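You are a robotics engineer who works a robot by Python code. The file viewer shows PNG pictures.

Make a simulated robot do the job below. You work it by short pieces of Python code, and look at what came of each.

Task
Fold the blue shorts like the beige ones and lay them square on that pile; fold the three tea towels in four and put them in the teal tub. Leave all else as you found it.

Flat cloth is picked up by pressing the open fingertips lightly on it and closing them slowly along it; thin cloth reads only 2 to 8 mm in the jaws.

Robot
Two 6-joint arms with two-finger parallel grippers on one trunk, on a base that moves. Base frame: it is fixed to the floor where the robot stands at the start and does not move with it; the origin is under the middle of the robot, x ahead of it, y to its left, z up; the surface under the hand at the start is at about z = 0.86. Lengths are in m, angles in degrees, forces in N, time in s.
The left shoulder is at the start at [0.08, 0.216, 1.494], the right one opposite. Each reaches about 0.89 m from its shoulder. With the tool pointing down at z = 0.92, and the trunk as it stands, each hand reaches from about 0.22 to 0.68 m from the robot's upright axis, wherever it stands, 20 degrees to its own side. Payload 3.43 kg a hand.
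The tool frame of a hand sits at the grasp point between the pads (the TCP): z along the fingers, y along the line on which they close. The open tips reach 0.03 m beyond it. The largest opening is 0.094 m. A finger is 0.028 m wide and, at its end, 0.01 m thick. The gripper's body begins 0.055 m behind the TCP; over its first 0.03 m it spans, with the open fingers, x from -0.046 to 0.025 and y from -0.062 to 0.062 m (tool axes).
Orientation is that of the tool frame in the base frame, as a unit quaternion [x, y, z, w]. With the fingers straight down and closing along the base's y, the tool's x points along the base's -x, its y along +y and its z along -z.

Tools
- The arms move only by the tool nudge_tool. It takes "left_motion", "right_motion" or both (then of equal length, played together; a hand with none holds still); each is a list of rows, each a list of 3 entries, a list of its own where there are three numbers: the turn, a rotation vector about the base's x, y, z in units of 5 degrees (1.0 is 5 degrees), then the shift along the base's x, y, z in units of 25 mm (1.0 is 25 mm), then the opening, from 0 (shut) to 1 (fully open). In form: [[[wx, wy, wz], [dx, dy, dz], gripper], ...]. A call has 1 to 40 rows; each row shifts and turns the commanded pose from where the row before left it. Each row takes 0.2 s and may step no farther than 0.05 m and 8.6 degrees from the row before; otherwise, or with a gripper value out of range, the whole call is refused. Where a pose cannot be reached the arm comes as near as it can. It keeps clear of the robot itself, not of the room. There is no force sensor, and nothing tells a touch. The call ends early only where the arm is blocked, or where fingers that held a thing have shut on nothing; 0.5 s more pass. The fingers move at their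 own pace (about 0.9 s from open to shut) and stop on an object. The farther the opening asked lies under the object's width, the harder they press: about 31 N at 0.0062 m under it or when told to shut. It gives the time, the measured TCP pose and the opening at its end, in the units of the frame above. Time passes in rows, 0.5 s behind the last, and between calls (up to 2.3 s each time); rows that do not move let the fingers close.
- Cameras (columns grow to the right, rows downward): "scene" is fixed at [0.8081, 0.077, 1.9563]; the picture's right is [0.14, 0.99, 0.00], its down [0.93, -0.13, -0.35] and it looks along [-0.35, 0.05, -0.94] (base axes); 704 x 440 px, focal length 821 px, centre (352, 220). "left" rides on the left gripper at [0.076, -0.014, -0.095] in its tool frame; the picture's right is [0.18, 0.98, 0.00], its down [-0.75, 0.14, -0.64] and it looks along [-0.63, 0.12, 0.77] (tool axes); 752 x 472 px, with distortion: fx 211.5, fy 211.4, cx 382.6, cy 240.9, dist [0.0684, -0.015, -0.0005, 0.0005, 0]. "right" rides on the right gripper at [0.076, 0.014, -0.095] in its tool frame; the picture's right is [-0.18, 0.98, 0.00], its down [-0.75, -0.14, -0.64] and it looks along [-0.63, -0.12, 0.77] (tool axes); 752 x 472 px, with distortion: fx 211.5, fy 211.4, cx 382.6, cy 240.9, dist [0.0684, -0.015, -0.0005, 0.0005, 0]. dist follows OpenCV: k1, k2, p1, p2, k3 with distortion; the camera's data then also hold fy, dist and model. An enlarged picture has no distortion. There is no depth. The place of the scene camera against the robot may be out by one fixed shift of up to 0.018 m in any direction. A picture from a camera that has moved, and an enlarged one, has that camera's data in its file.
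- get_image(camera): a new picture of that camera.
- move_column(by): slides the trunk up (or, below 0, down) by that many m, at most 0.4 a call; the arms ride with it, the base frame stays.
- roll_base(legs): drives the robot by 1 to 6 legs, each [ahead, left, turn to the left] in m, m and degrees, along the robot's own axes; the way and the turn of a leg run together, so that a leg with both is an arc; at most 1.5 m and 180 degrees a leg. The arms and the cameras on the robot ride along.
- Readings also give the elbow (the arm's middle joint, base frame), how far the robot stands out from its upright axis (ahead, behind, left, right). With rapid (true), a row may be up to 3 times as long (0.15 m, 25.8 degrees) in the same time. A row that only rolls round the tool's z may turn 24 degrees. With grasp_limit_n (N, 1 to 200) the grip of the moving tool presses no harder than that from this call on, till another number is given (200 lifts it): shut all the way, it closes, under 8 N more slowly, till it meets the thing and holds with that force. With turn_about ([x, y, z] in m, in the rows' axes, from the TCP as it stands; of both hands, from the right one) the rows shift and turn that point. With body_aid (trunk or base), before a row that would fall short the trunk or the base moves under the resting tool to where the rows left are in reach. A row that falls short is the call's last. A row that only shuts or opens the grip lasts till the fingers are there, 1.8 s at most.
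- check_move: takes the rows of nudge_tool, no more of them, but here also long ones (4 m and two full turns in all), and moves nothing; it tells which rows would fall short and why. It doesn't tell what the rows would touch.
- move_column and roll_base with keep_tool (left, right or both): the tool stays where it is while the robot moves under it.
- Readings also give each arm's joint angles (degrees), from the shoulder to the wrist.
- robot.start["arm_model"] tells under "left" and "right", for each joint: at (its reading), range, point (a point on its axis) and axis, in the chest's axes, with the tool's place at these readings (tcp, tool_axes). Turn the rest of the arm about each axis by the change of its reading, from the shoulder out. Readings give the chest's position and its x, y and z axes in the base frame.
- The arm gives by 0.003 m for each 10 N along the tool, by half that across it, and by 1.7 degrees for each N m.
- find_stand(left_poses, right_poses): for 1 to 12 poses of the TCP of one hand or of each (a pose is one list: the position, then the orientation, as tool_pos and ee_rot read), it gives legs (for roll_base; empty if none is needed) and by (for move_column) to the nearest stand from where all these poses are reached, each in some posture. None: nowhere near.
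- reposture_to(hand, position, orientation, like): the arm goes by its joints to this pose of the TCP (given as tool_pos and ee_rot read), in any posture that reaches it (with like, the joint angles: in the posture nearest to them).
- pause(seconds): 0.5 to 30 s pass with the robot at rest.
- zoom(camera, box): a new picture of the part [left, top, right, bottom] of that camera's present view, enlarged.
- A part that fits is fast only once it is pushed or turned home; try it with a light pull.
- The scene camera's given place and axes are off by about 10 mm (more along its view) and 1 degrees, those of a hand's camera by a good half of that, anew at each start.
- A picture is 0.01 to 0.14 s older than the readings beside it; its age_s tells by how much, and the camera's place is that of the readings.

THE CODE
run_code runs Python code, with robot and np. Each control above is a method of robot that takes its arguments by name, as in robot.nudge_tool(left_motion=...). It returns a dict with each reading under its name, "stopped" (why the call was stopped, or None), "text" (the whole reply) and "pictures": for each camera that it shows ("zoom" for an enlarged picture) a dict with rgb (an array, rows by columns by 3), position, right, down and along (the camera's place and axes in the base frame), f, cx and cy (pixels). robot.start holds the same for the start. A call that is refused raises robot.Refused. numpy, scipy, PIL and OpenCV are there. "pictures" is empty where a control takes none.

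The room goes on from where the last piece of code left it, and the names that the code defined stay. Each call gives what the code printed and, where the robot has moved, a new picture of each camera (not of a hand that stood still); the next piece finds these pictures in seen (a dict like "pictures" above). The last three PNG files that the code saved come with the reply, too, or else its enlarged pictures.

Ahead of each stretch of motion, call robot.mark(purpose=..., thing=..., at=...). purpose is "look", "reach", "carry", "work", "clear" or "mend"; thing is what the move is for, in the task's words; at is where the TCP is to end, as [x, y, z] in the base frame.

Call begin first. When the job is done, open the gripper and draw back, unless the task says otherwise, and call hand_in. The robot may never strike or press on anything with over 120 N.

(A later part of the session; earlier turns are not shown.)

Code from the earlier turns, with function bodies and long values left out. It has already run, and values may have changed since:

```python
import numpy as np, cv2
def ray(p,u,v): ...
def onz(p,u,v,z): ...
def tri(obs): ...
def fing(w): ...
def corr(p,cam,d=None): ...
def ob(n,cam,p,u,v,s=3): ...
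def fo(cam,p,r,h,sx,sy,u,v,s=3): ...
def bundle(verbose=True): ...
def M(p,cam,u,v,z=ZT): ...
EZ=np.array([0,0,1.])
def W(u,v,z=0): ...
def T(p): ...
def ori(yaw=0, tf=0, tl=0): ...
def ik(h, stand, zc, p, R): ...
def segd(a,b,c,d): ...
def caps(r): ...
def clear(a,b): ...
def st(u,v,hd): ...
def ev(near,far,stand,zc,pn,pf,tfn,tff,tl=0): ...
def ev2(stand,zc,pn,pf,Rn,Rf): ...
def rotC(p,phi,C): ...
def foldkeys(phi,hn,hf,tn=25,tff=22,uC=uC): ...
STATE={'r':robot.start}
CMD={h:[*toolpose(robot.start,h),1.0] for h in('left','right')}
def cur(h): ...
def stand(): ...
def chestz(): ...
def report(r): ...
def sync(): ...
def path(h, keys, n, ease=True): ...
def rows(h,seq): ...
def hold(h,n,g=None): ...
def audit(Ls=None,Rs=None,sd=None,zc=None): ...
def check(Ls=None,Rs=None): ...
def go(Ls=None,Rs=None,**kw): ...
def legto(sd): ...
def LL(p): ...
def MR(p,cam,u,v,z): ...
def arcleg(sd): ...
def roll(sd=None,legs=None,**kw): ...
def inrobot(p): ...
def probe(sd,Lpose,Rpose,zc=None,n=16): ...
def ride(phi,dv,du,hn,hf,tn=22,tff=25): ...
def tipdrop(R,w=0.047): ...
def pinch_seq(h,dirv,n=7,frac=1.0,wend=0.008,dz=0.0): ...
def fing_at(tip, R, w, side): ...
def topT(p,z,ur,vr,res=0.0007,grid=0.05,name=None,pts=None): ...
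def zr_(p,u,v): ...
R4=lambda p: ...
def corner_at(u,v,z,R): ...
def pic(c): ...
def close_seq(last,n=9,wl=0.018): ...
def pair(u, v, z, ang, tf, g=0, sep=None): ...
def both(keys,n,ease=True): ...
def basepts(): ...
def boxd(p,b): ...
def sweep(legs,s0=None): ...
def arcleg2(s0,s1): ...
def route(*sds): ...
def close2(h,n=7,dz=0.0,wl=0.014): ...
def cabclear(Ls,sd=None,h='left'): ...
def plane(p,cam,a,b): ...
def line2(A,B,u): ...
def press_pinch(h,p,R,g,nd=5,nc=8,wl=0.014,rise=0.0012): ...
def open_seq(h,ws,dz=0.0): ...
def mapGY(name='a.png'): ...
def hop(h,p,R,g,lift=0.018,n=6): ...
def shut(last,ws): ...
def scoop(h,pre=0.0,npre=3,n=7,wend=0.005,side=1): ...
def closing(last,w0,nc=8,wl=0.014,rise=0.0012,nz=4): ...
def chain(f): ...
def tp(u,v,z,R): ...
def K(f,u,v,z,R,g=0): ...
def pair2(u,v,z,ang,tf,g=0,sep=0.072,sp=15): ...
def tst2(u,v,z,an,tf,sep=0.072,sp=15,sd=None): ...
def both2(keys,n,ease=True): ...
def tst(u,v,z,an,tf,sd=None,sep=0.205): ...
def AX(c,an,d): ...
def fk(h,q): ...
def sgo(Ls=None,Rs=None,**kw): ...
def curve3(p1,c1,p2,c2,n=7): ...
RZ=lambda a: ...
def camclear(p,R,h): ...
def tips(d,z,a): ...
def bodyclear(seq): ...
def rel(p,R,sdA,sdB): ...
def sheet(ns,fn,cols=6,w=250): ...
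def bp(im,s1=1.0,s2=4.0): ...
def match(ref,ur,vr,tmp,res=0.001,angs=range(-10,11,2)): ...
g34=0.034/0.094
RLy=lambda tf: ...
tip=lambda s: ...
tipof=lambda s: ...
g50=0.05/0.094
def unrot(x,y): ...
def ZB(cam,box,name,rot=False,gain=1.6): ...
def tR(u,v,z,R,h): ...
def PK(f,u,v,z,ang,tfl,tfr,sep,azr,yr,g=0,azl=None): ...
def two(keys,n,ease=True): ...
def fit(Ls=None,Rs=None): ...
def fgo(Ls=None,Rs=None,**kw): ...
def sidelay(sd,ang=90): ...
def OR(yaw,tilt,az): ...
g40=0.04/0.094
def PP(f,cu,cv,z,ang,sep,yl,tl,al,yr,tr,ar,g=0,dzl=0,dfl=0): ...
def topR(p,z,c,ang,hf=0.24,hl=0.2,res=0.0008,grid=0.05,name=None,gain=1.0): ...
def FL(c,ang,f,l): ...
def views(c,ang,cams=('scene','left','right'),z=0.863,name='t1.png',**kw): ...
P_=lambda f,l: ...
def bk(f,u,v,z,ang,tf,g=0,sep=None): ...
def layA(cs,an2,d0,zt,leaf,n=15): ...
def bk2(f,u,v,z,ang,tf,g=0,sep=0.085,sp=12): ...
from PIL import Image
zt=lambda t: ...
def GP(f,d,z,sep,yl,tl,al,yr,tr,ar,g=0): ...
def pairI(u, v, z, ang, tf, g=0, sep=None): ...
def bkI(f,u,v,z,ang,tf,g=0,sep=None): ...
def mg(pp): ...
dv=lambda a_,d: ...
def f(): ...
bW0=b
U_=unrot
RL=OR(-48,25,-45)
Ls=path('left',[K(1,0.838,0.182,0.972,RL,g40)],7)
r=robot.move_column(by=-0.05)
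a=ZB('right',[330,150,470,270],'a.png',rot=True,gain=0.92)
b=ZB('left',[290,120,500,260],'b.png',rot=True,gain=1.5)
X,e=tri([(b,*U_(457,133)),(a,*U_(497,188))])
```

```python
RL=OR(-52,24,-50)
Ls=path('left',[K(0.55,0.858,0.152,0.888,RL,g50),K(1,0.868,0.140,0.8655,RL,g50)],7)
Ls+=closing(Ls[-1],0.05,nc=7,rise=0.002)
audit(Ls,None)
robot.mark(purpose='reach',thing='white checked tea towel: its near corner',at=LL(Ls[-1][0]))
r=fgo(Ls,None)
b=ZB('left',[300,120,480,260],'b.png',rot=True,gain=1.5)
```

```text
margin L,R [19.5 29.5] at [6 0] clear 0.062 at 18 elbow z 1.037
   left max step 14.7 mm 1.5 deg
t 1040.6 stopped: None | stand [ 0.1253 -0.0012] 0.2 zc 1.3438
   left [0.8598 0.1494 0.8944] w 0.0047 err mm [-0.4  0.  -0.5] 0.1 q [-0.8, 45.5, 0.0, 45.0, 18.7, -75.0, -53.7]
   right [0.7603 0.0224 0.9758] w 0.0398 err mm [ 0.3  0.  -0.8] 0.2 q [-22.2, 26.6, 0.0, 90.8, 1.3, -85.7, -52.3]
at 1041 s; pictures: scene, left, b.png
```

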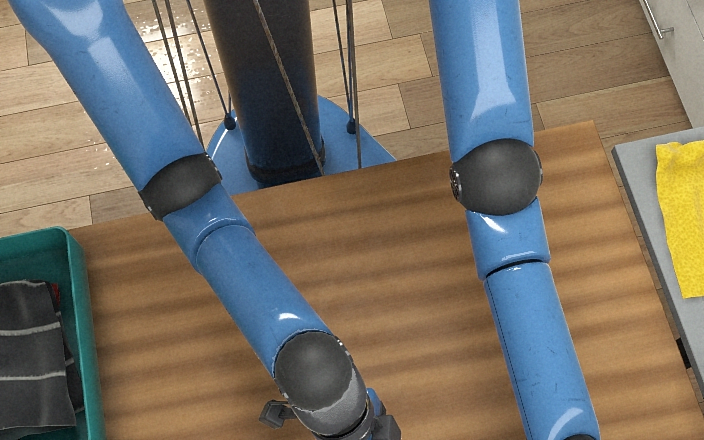

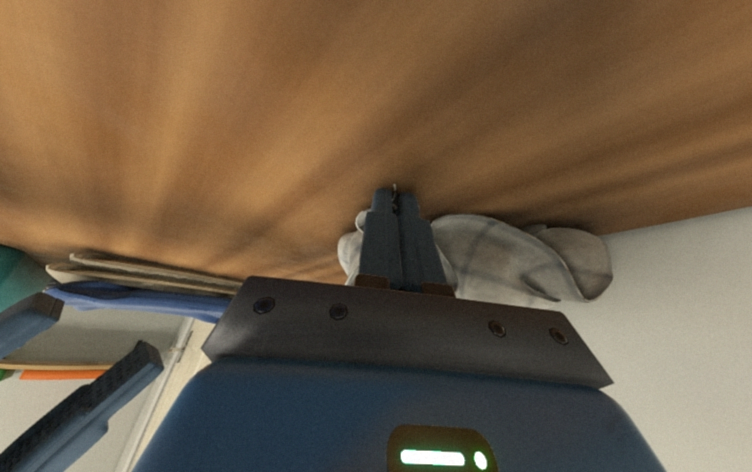

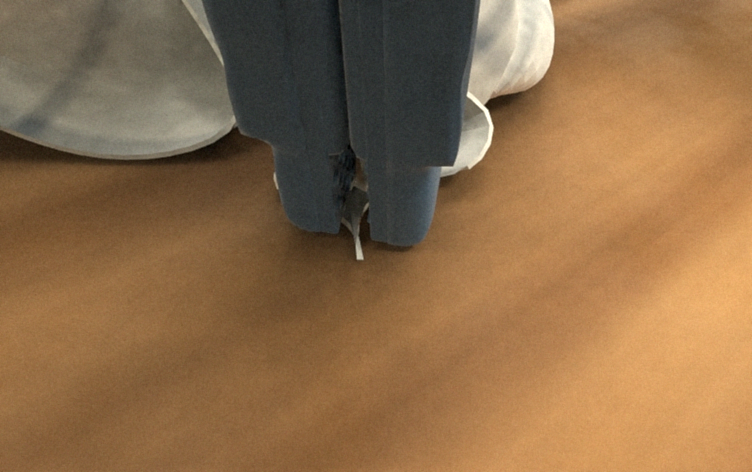

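```python
Ls=path('left',[K(0.25,0.81,0.165,0.915,OR(-45,25,-40)),K(1,0.53,0.215,0.925,OR(-20,25,-15))],17)
Rs=path('right',[K(1,0.68,-0.06,0.97,OR(75,22,25),g50)],17)
audit(Ls,Rs)
robot.mark(purpose='work',thing='white checked tea towel: draw it out',at=LL(Ls[-1][0]))
r=fgo(Ls,Rs)
```

```text
margin L,R [7.9 6.5] at [16 16] clear 0.066 at 0 elbow z 0.98
   left max step 27.4 mm 2.4 deg
   right max step 9.3 mm 0.7 deg
t 1044.5 stopped: None | stand [ 0.1253 -0.0012] 0.2 zc 1.3438
   left [0.5168 0.2181 0.9518] w 0.0029 err mm [-1.  -0.3 -0.4] 0.4 q [5.1, -13.7, 0.0, 139.2, 8.9, -101.7, -21.8]
   right [ 0.6699 -0.0654  0.9964] w 0.0499 err mm [ 0.2 -0.6 -1.4] 0.5 q [-15.6, 17.5, 0.0, 112.7, 3.9, -108.1, -57.2]
at 1045 s; pictures: scene, right, left
```

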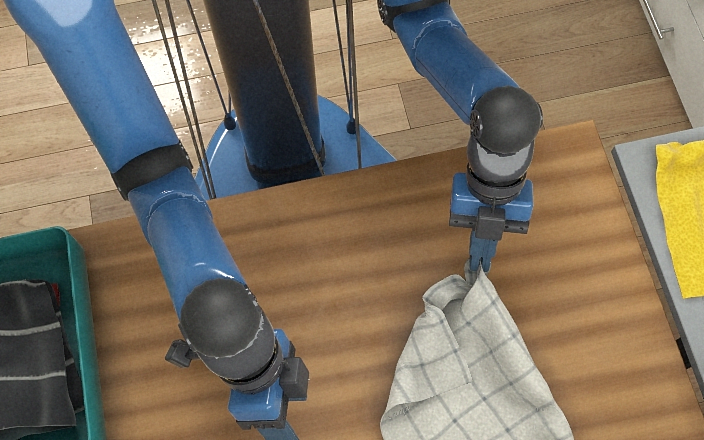

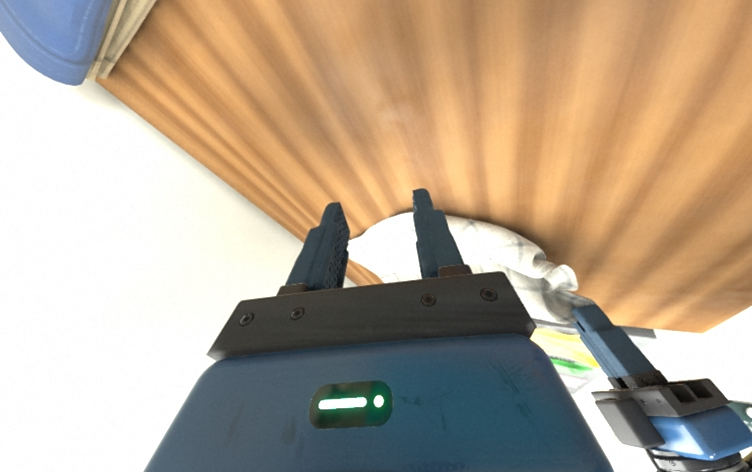

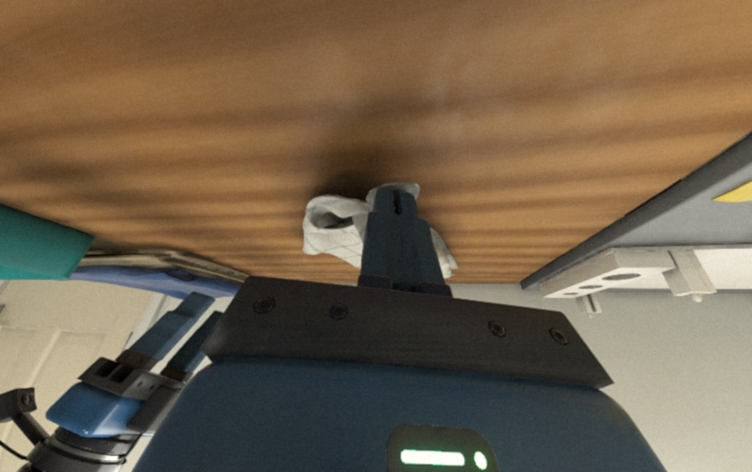

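```python
ps=ZB('scene',[360,255,600,440],'c.png',False,1.05)
a=ZB('right',[330,195,600,335],'a.png',rot=True,gain=0.85)
```

```text
at 1045 s; pictures: c.png, a.png
```

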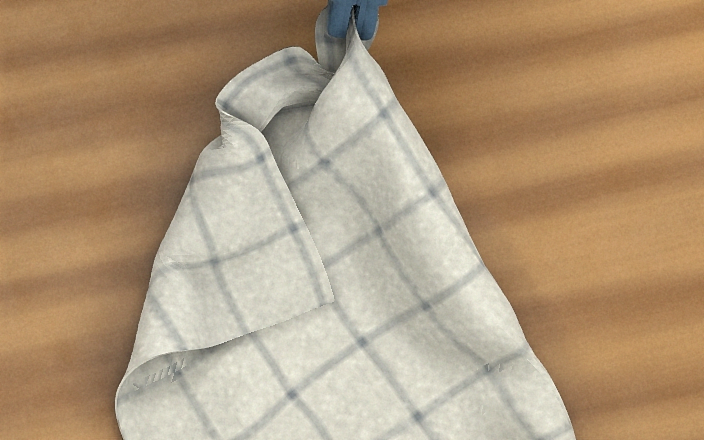

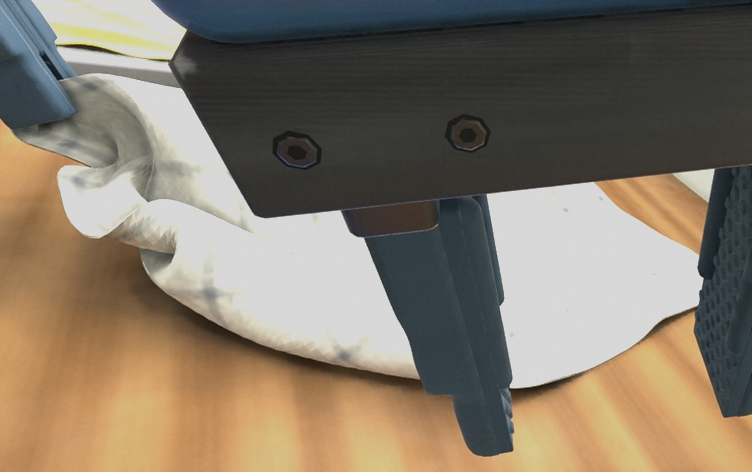

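```python
print(T(onz(ps,332,302,0.868)))
robot.mark(purpose='work',thing='white checked tea towel: lift it',at=LL(CMD['left'][0]+EZ*0.149))
r=robot.move_column(by=0.149); STATE['r']=r; sync(); report(r)
ps=ZB('scene',[360,255,600,440],'c.png',False,1.05)
```

```text
[0.669  0.1732 0.868 ]
t 1047.1 stopped: None | stand [ 0.1252 -0.0012] 0.2 zc 1.4917
   left [0.5176 0.2177 1.1001] w 0.0029 err mm [0. 0. 0.] 0.0 q [5.0, -13.5, 0.0, 139.2, 8.8, -102.0, -21.7]
   right [ 0.6698 -0.0651  1.1452] w 0.0499 err mm [0. 0. 0.] 0.0 q [-15.7, 17.5, 0.0, 112.9, 3.9, -108.3, -57.1]
at 1048 s; pictures: scene, right, left, c.png
```

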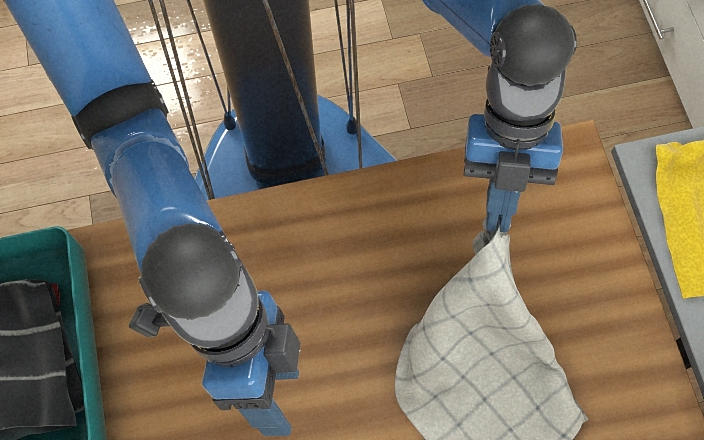

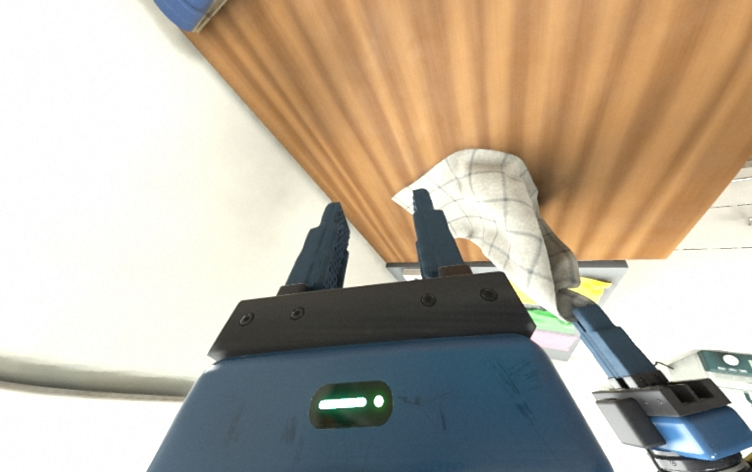

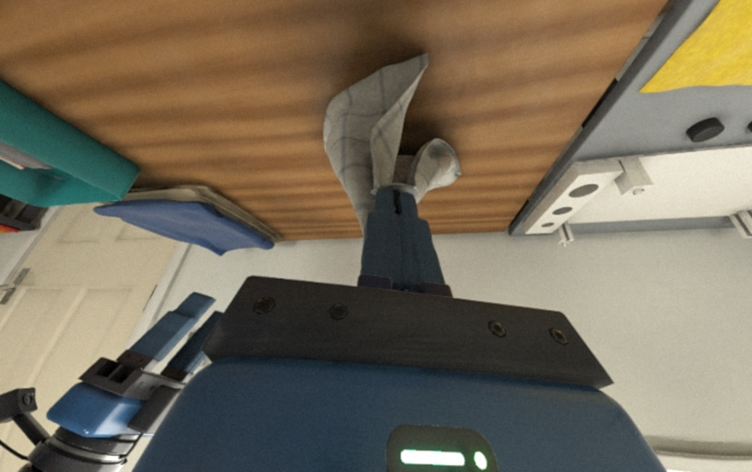

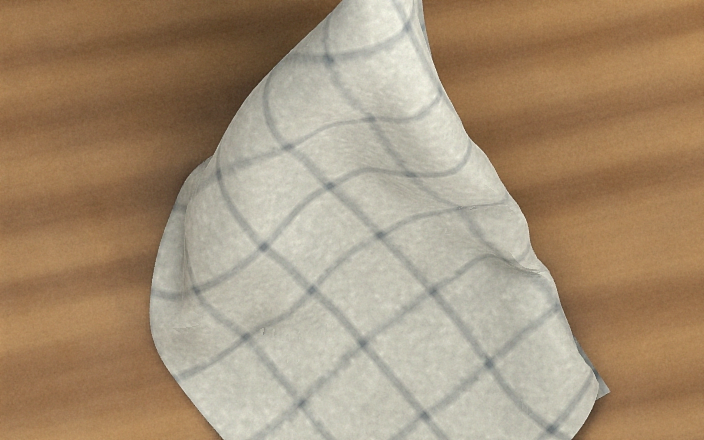

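```python
b=ZB('left',[300,40,490,220],'b.png',rot=True,gain=1.7)
a=ZB('right',[440,135,610,325],'a.png',rot=True,gain=0.95)
for z in(0.862,0.88,0.9): print(z,T(onz(corr(pic('left'),'left'),427,54,z)))
print(T(tipof(CMD['left'])))
```

```text
0.862 [0.5486 0.2455 0.862 ]
0.88 [0.54   0.2448 0.88  ]
0.9 [0.5305 0.244  0.9   ]
[0.5298 0.2143 1.0729]
at 1048 s; pictures: b.png, a.png
```

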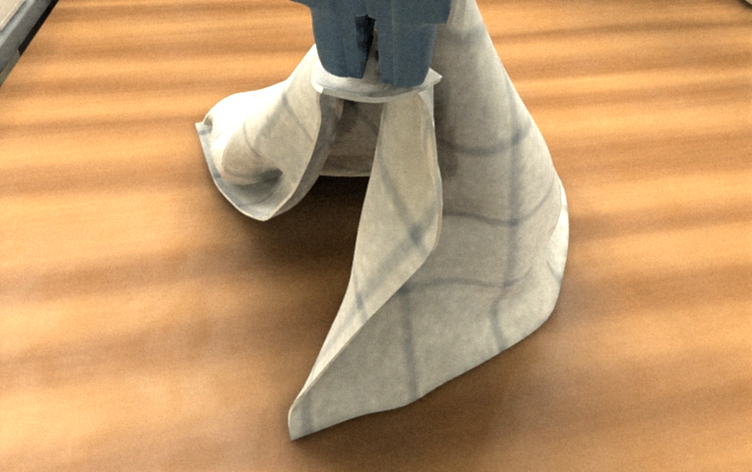

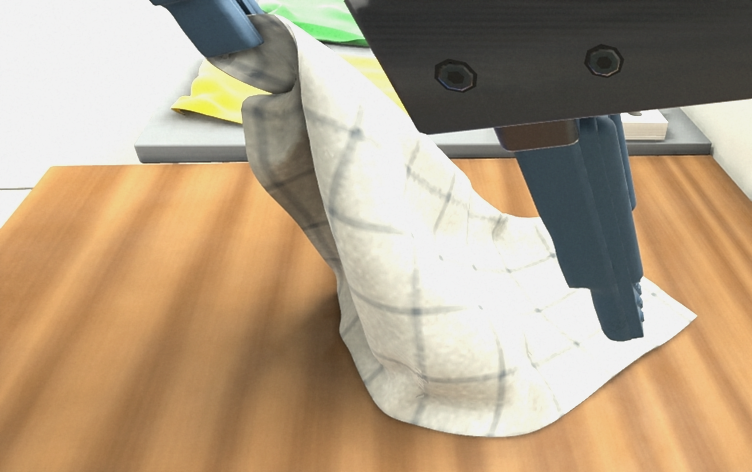

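```python
Ls=path('left',[K(0.45,0.585,0.115,1.095,OR(10,30,-15)),K(1,0.675,0.035,1.17,OR(55,40,-15))],17)
Rs=path('right',[K(0.45,0.58,-0.17,1.06,OR(50,30,22),g40),K(1,0.535,-0.125,0.985,OR(22,48,22),g40)],17)
audit(Ls,Rs)
robot.mark(purpose='work',thing='white checked tea towel: turn its second corner to the right hand',at=LL(Ls[-1][0]))
r=fgo(Ls,Rs)
```

```text
margin L,R [8.2 7. ] at [0 0] clear 0.15 at 12 elbow z 1.128
   left max step 17.5 mm 5.8 deg
   right max step 25.4 mm 4.2 deg
t 1051.8 stopped: None | stand [ 0.1253 -0.0012] 0.2 zc 1.4918
   left [0.6555 0.0397 1.1934] w 0.0029 err mm [-0.8 -0.4  0.4] 0.4 q [-24.5, 12.0, 0.0, 124.7, -6.1, -97.2, 76.7]
   right [ 0.5142 -0.1335  1.0061] w 0.0398 err mm [-0.1 -0.2  1. ] 0.5 q [-6.3, -29.9, 0.0, 123.8, 16.0, -48.4, -21.7]
at 1052 s; pictures: scene, right, left
```

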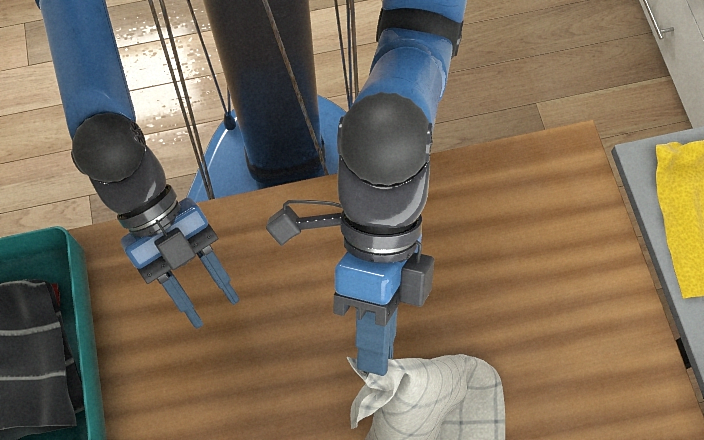

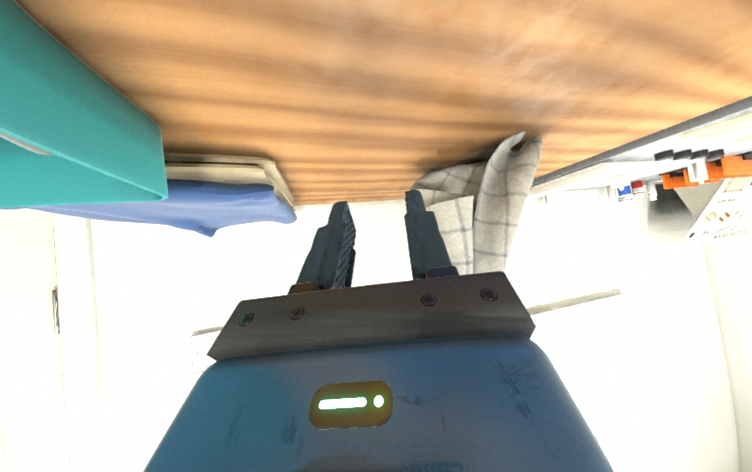

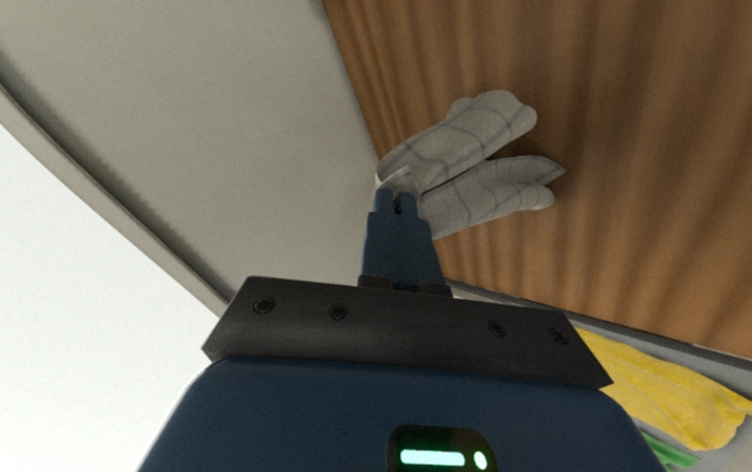

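```python
a=ZB('right',[390,115,570,290],'a.png',rot=True,gain=1.0)
b=ZB('left',[360,75,580,250],'b.png',rot=False,gain=1.8)
ps=ZB('scene',[330,335,520,440],'c.png',False,1.05)
```

```text
at 1054 s; pictures: a.png, b.png, c.png
```

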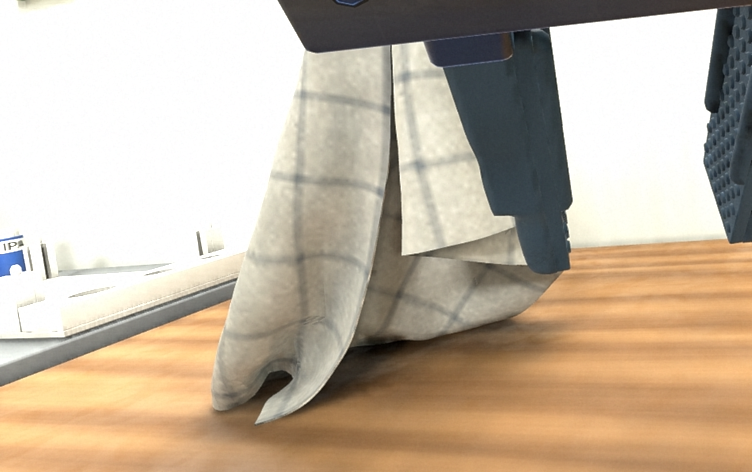

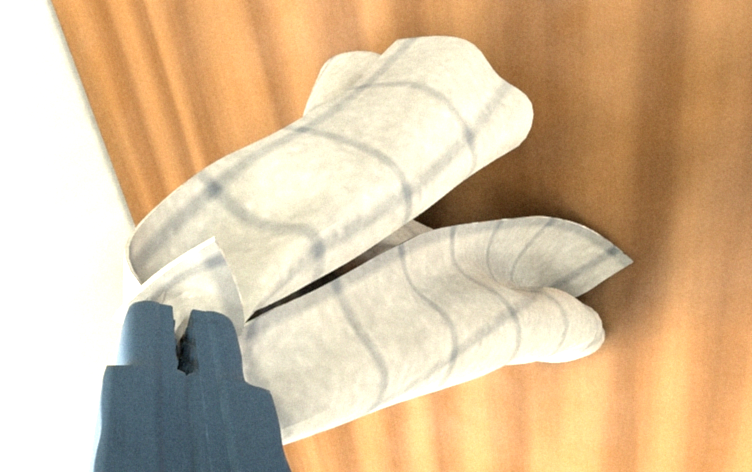

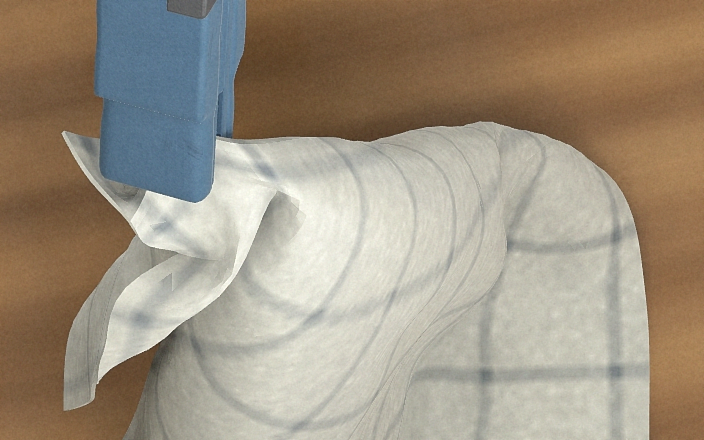

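```python
X,e=tri([(a,*U_(256,423)),(b,634,261)]); print('R',T(X),e)
X,e=tri([(a,*U_(403,255)),(b,414,219)]); print('Q?',T(X),e)
print('long hem up from R')
for x in curve3(a,[U_(*q) for q in [(256,423),(295,410),(325,385),(352,340),(372,270),(385,190),(391,110)]],b,[(634,261),(600,235),(560,218),(520,217),(470,224),(400,245),(330,278),(250,320)],n=7): print(x)
print('short hem from R')
for x in curve3(a,[U_(*q) for q in [(256,423),(268,400),(292,380),(278,371),(255,395),(222,410)]],b,[(634,261),(605,282),(578,297),(600,320),(603,345),(575,361)],n=6): print(x)
print(T(tipof(CMD['left'])))
a2=ZB('right',[490,120,560,175],'c.png',rot=True,gain=1.1)
```

```text
R [0.6346 0.1503 0.8582] [0.0012798648821955557, 0.001279864882195663]
Q? [0.7131 0.089  0.9324] [0.004892281456505703, 0.004892281456505626]
long hem up from R
(array([0.6353, 0.1495, 0.8581]), 0.0003)
(array([0.6485, 0.1343, 0.8589]), 0.0)
(array([0.6596, 0.1216, 0.8684]), 0.0003)
(array([0.6718, 0.1078, 0.8909]), 0.0001)
(array([0.6806, 0.0929, 0.9314]), 0.0002)
(array([0.6853, 0.0787, 0.9796]), 0.0001)
(array([0.6859, 0.0662, 1.0276]), 0.0001)
short hem from R
(array([0.6501, 0.1678, 0.849 ]), 0.0)
(array([0.6602, 0.1699, 0.8576]), 0.0013)
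(array([0.662 , 0.1598, 0.8687]), 0.0077)
(array([0.6577, 0.1589, 0.8773]), 0.0038)
(array([0.642 , 0.1547, 0.8712]), 0.0)
(array([0.6485, 0.1911, 0.8575]), 0.0002)
[0.675 0.035 1.17 ]
at 1054 s; pictures: c.png
```

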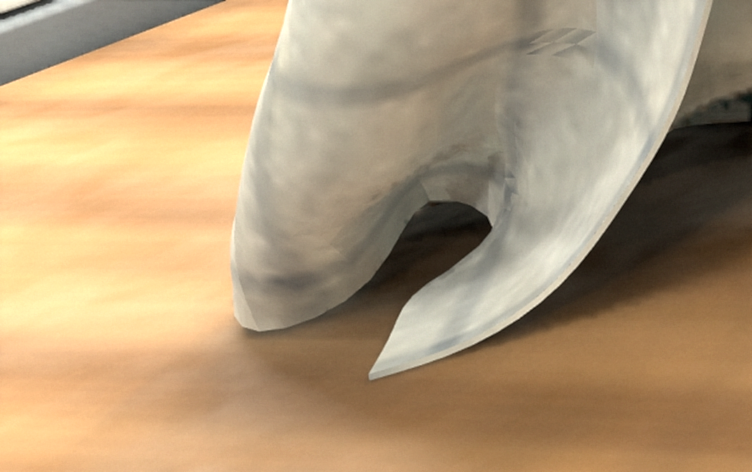

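```python
Ls=path('left',[K(1,0.70,0.045,1.292,OR(28,58,-12))],10)
Rs=path('right',[K(1,0.585,-0.05,0.965,OR(45,52,45),g34)],10)
audit(Ls,Rs)
robot.mark(purpose='reach',thing='white checked tea towel: second corner',at=LL(Rs[-1][0]))
r=fgo(Ls,Rs)
a=ZB('right',[300,110,560,290],'a.png',rot=True,gain=1.0)
```

```text
margin L,R [12.9 24.2] at [9 0] clear 0.18 at 0 elbow z 1.134
   left max step 14.5 mm 4.1 deg
   right max step 11.0 mm 2.9 deg
t 1056.6 stopped: None | stand [ 0.1253 -0.0012] 0.2 zc 1.4918
   left [0.6748 0.0504 1.3082] w 0.0029 err mm [-0.3  0.1  0.3] 0.3 q [-24.4, 17.5, 0.0, 133.7, -10.7, -93.8, 46.0]
   right [ 0.569  -0.0663  0.9834] w 0.0338 err mm [ 0.7  0.4 -0.1] 0.4 q [-6.6, -16.3, 0.0, 108.8, 37.3, -54.0, -50.4]
at 1057 s; pictures: scene, right, left, a.png
```

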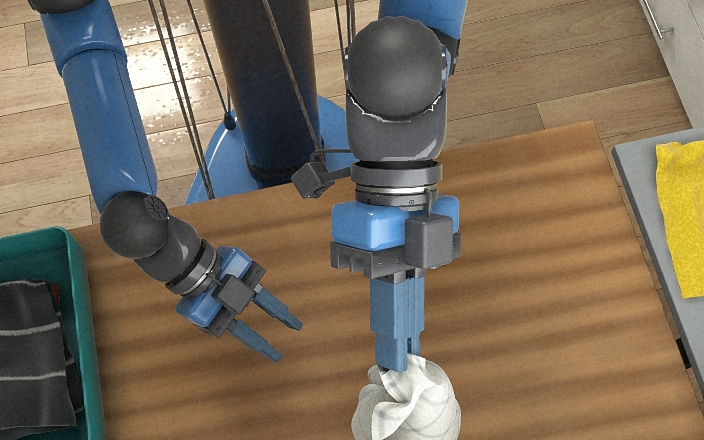

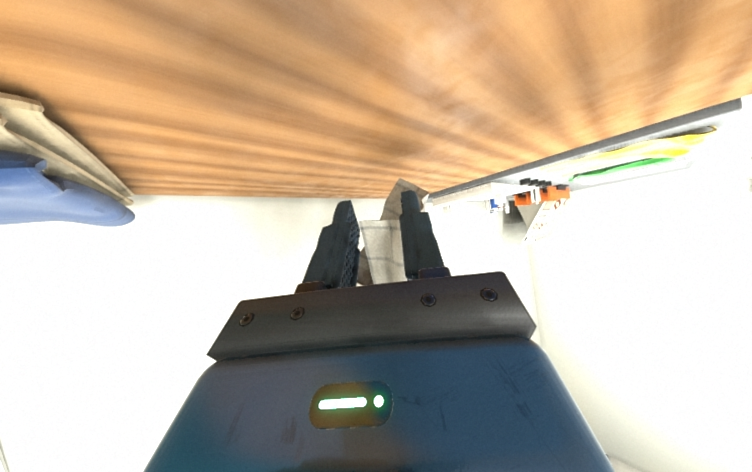

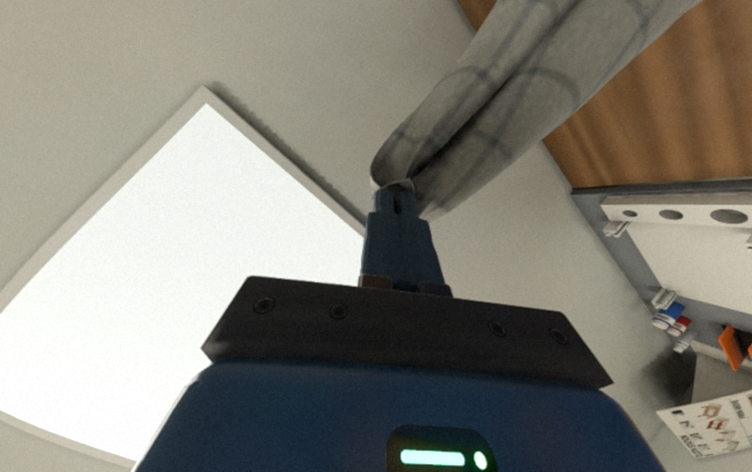

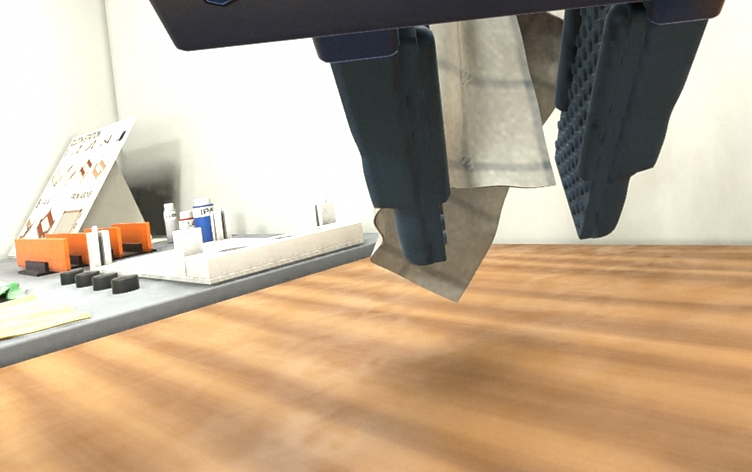

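```python
tipL=tipof(CMD['left'])
for nm,xy in(('R',(555,185)),('bottom hem 1 grid',(466,187)),('S',(457,303)),('hem top',(517,15))):
    d=ray(a,*U_(*xy)); print(nm,[ (np.round(T(a['position']+d*s),3).tolist(),round(float(np.linalg.norm(a['position']+d*s-tipL)),3)) for s in(0.22,0.25,0.28,0.31)])
aR0=a
ps=ZB('scene',[335,345,475,440],'c.png',False,1.05)
b=ZB('left',[360,0,720,230],'b.png',rot=False,gain=1.8)
```

```text
R [([0.647, -0.027, 0.962], 0.342), ([0.672, -0.01, 0.959], 0.339), ([0.697, 0.006, 0.956], 0.338), ([0.722, 0.022, 0.954], 0.34)]
bottom hem 1 grid [([0.626, 0.0, 0.966], 0.338), ([0.648, 0.02, 0.963], 0.334), ([0.67, 0.04, 0.961], 0.332), ([0.693, 0.061, 0.959], 0.334)]
S [([0.615, 0.002, 0.924], 0.38), ([0.635, 0.022, 0.916], 0.382), ([0.656, 0.043, 0.908], 0.386), ([0.676, 0.063, 0.9], 0.393)]
hem top [([0.641, -0.024, 1.028], 0.279), ([0.665, -0.008, 1.034], 0.265), ([0.689, 0.009, 1.041], 0.254), ([0.713, 0.026, 1.047], 0.246)]
at 1059 s; pictures: c.png, b.png
```

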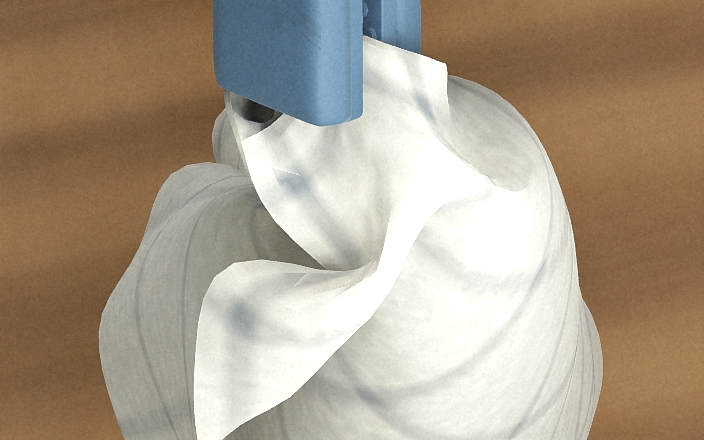

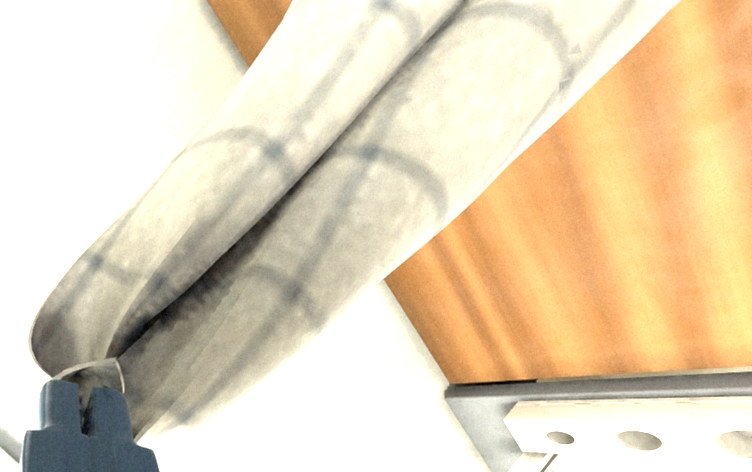

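```python
print(a['f'])
p1=CMD['left'][0]
Ls=[(p1,OR(y,58,-12),0) for y in np.linspace(28,-85,8)[1:]]
audit(Ls,None)
robot.mark(purpose='work',thing='white checked tea towel: open its second corner',at=LL(p1))
r=fgo(Ls,None)
robot.pause(seconds=1.0)
a=ZB('right',[300,110,560,290],'a.png',rot=True,gain=1.0)
ps=ZB('scene',[320,335,490,440],'c.png',False,1.05)
Image.fromarray(np.clip(pic('left')['rgb']*1.5,0,255).astype(np.uint8)).save('b.png')
```

```text
565.5
margin L,R [12.9 38.2] at [4 0] clear 0.216 at 0 elbow z 1.134
   left max step 0.0 mm 16.1 deg
t 1061.1 stopped: None | stand [ 0.1253 -0.0012] 0.2 zc 1.4918
   left [0.6745 0.0507 1.3082] w 0.0031 err mm [-0.7  0.4  0.3] 0.4 q [-24.3, 17.3, 0.0, 133.8, -10.6, -93.6, -66.9]
   right [ 0.5687 -0.0665  0.9835] w 0.0338 err mm [0.4 0.2 0. ] 0.3 q [-6.6, -16.4, 0.0, 108.8, 37.2, -54.0, -50.3]
at 1065 s; pictures: scene, left, a.png, c.png, b.png
```

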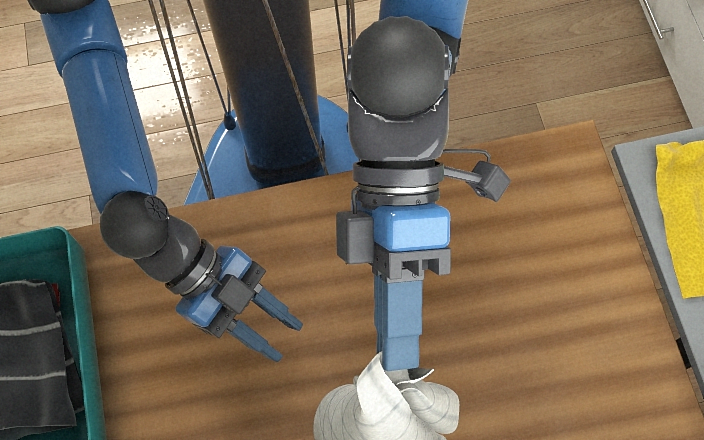

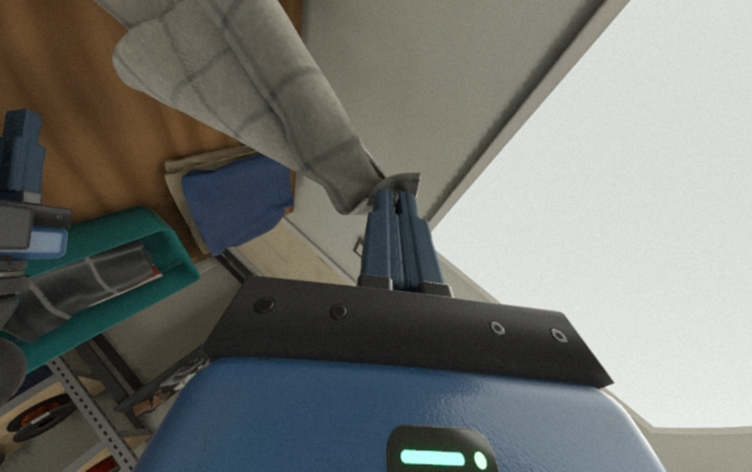

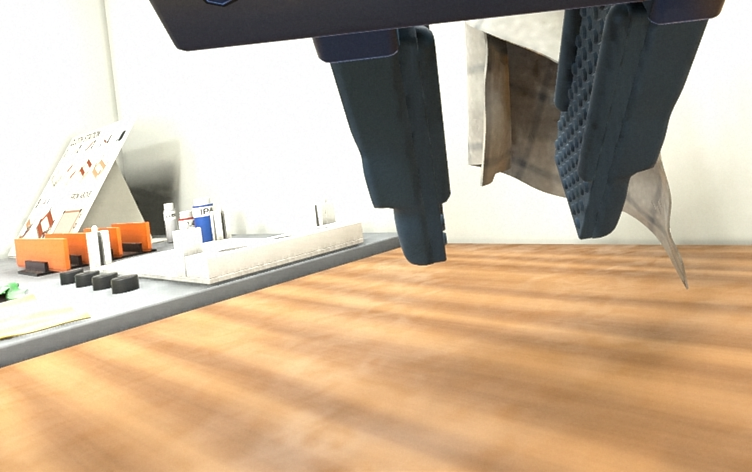

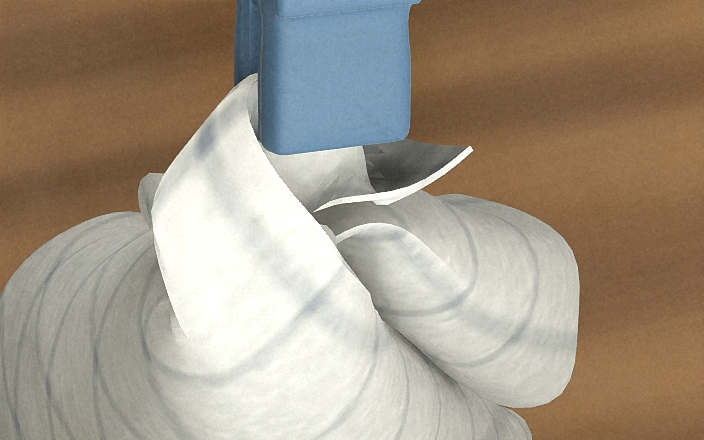

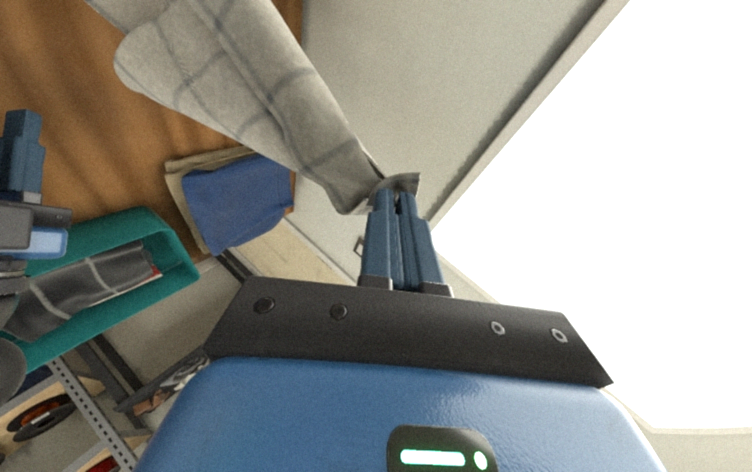

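```python
a=ZB('right',[345,205,410,290],'a.png',rot=True,gain=1.05)
b=ZB('left',[60,0,400,220],'b.png',rot=False,gain=1.8)
pr=corr(pic('right'),'right'); pl=corr(pic('left'),'left')
for z in(0.93,0.96,0.99,1.02,1.05,1.08): print(z,T(onz(pl,113,62,z)),T(onz(pl,86,2,z)))
```

```text
0.93 [ 0.6908 -0.0392  0.93  ] [0.6901 0.0107 0.93  ]
0.96 [ 0.6831 -0.0259  0.96  ] [0.6825 0.0202 0.96  ]
0.99 [ 0.6755 -0.0126  0.99  ] [0.6749 0.0297 0.99  ]
1.02 [6.678e-01 7.000e-04 1.020e+00] [0.6672 0.0392 1.02  ]
1.05 [0.6601 0.014  1.05  ] [0.6596 0.0487 1.05  ]
1.08 [0.6525 0.0273 1.08  ] [0.652  0.0582 1.08  ]
at 1066 s; pictures: a.png, b.png
```

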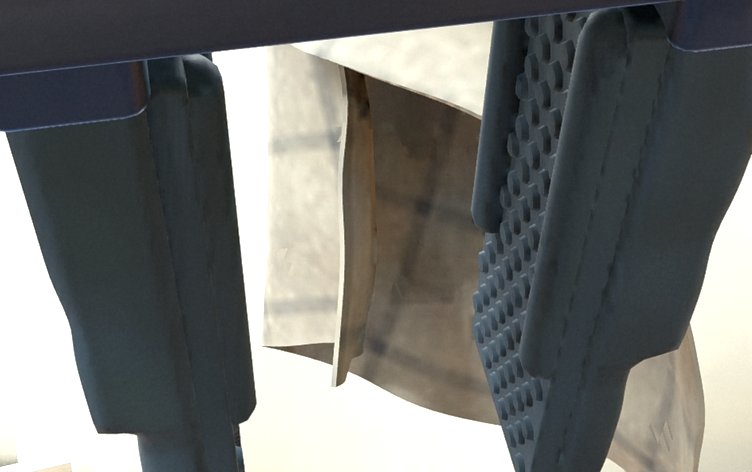

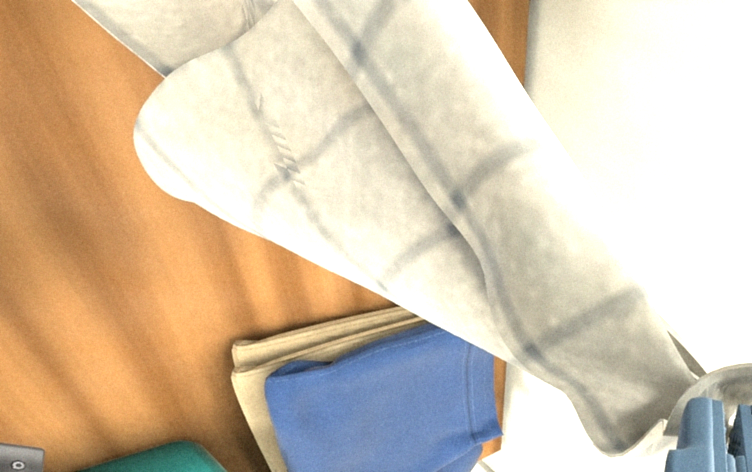

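```python
for x in curve3(b,[(75,0),(120,42),(165,78)],a,[U_(*q) for q in [(333,385),(338,300),(339,200),(343,120),(344,66),(346,0)]],n=3): print(x)
for nm,xy in(('R',(335,386)),('flap back',(362,355)),('left lobe',(263,345)),('hem top',(345,66)),('Qlobe bottom',(420,92))):
    d=ray(a,*U_(*xy)); print(nm,[np.round(T(a['position']+d*s),3).tolist() for s in(0.24,0.27,0.30,0.33)])
print(T(a['position']),a['f'])
```

```text
(array([0.6796, 0.0297, 0.9795]), 0.0)
(array([0.6812, 0.0263, 1.0032]), 0.0002)
(array([0.6843, 0.0239, 1.0249]), 0.0)
R [[0.647, 0.007, 0.964], [0.67, 0.026, 0.961], [0.693, 0.045, 0.959], [0.716, 0.064, 0.956]]
flap back [[0.651, 0.002, 0.969], [0.675, 0.021, 0.967], [0.698, 0.039, 0.966], [0.722, 0.058, 0.964]]
left lobe [[0.639, 0.017, 0.974], [0.661, 0.038, 0.973], [0.682, 0.058, 0.972], [0.704, 0.079, 0.971]]
hem top [[0.651, -0.004, 1.027], [0.674, 0.014, 1.033], [0.698, 0.032, 1.038], [0.721, 0.05, 1.044]]
Qlobe bottom [[0.66, -0.015, 1.02], [0.685, 0.002, 1.025], [0.71, 0.018, 1.03], [0.734, 0.035, 1.034]]
[ 0.464  -0.1473  0.9823] 1175.2
at 1066 s; pictures: none, as the robot has not moved
```

```python
RR=OR(34,75,34); g32=0.032/0.094
aR1=a
Rs=path('right',[K(1,0.655,0.016,0.972,RR,g32)],8)
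audit(None,Rs); print(ik('right',stand(),chestz(),*Rs[-1][:2])['q'])
robot.mark(purpose='reach',thing='white checked tea towel: second corner',at=LL(tp(0.697,0.044,0.972,RR)))
r=fgo(None,Rs)
a=ZB('right',[290,120,470,280],'a.png',rot=True,gain=1.0)
b=ZB('left',[0,0,300,190],'b.png',rot=False,gain=1.8)
```

```text
margin L,R [12.9 39.4] at [0 0] clear 0.21 at 4 elbow z 1.128
   right max step 14.1 mm 3.9 deg
[-21.82520191  -9.53460545   0.          88.76364936  68.81556297
 -12.41181127 -71.4970793 ]
t 1068.3 stopped: None | stand [ 0.1253 -0.0012] 0.2 zc 1.4918
   left [0.6753 0.0507 1.3082] w 0.0031 err mm [0.1 0.5 0.3] 0.2 q [-24.0, 17.3, 0.0, 133.8, -9.9, -93.5, -67.0]
   right [ 6.318e-01 -2.000e-04  9.799e-01] w 0.0338 err mm [0.8 0.1 0.1] 0.3 q [-20.6, -9.6, 0.0, 89.0, 70.3, -13.8, -73.5]
at 1068 s; pictures: scene, right, a.png, b.png
```

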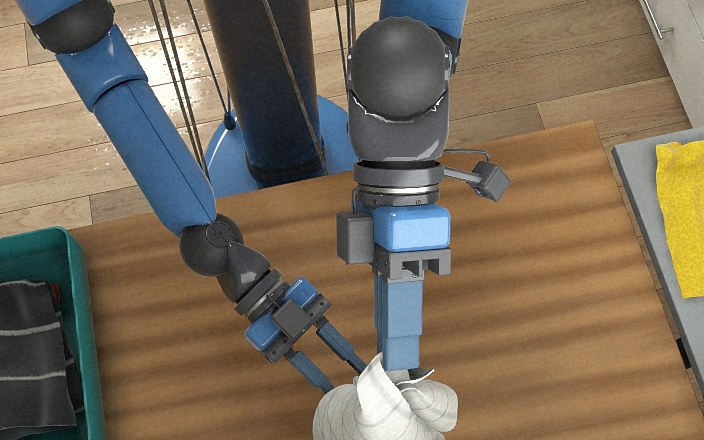

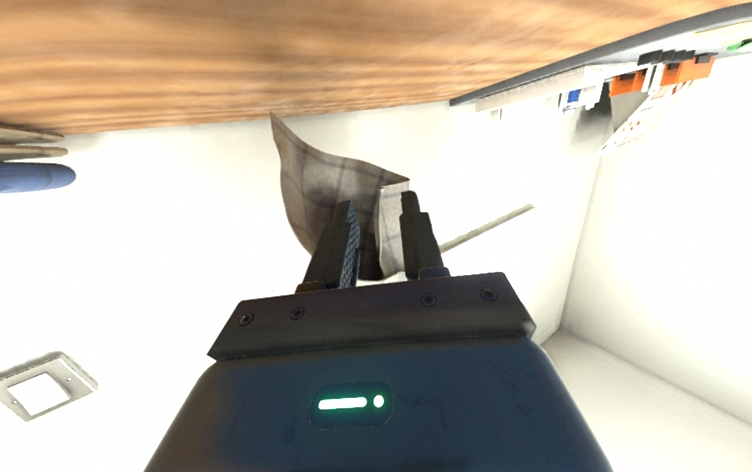

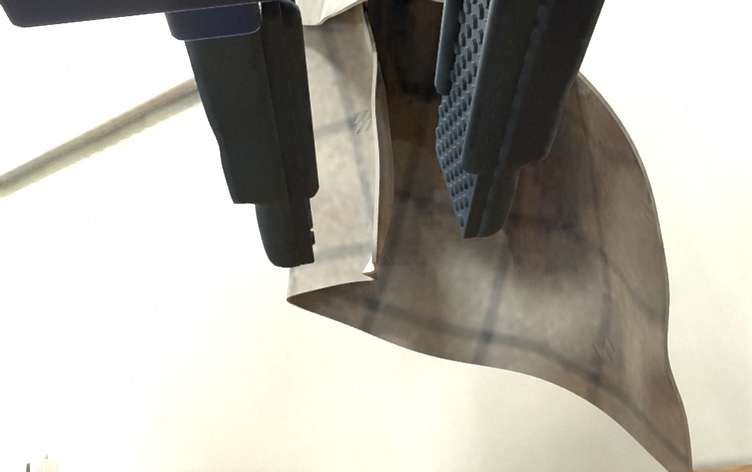

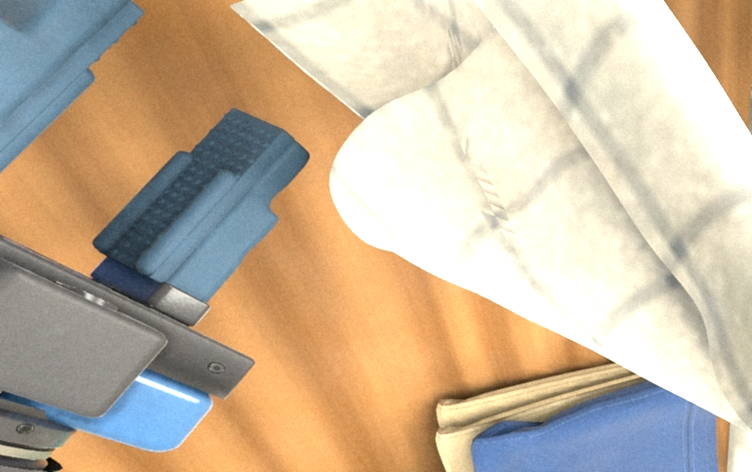

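```python
X,e=tri([(a,*U_(364,273)),(b,232,6)]); print('R',T(X),e)
X2,e=tri([(a,*U_(364,273)),(aR1,*U_(335,386))]); print('R (own cam)',T(X2),e)
X3,e=tri([(a,*U_(376,280)),(aR1,*U_(360,355))]); print('flap back',T(X3),e)
X4,e=tri([(a,*U_(288,298)),(aR1,*U_(263,345))]); print('lobe',T(X4),e)
p,R,g=CMD['right']; tip=tipof(CMD['right'])
for x in(X,X2,X3,X4): print(np.round(R.inv().apply(x-tip),4))
```

```text
R [0.6769 0.033  0.9603] [0.0023545217884983777, 0.0023545217884984367]
R (own cam) [0.6836 0.0384 0.9604] [0.0010303951209349562, 0.0010303951209349785]
flap back [0.7155 0.0536 0.9645] [0.00015215896858511188, 0.00015215896858508969]
lobe [0.7282 0.1009 0.9693] [0.0002315458403595325, 0.00023154584035956575]
[0.0042 0.0018 0.0298]
[0.0019 0.0026 0.038 ]
[-0.0111 -0.0027  0.0707]
[-0.0254  0.0295  0.1052]
at 1068 s; pictures: none, as the robot has not moved
```

```python
p2=p+R.apply([-0.008,0.001,0.057])
Rs=path('right',[(1,p2,R,0.028/0.094)],6)
Rs+=[(p2,R,0.018/0.094),(p2,R,0.01/0.094),(p2,R,0),(p2,R,0),(p2,R,0)]
audit(None,Rs)
robot.mark(purpose='reach',thing='white checked tea towel: second corner',at=LL(p2))
r=fgo(None,Rs)
a=ZB('right',[290,120,470,280],'a.png',rot=True,gain=1.0)
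print(T(tipof(CMD['left'])),T(tipof(CMD['right'])),np.linalg.norm(tipof(CMD['left'])-tipof(CMD['right'])))
```

```text
margin L,R [12.9 53. ] at [0 5] clear 0.198 at 5 elbow z 1.128
   right max step 11.7 mm 0.0 deg
t 1071.8 stopped: None | stand [ 0.1253 -0.0012] 0.2 zc 1.4918
   left [0.6752 0.0508 1.3082] w 0.0031 err mm [0.  0.5 0.3] 0.2 q [-24.0, 17.3, 0.0, 133.8, -9.9, -93.5, -67.0]
   right [0.6779 0.0329 0.9731] w 0.0065 err mm [0.1 0.3 0.4] 0.3 q [-23.1, -0.5, 0.0, 78.5, 73.5, -11.0, -76.3]
[0.7   0.045 1.292] [0.7018 0.0488 0.965 ] 0.32705203032171576
at 1072 s; pictures: scene, right, a.png
```

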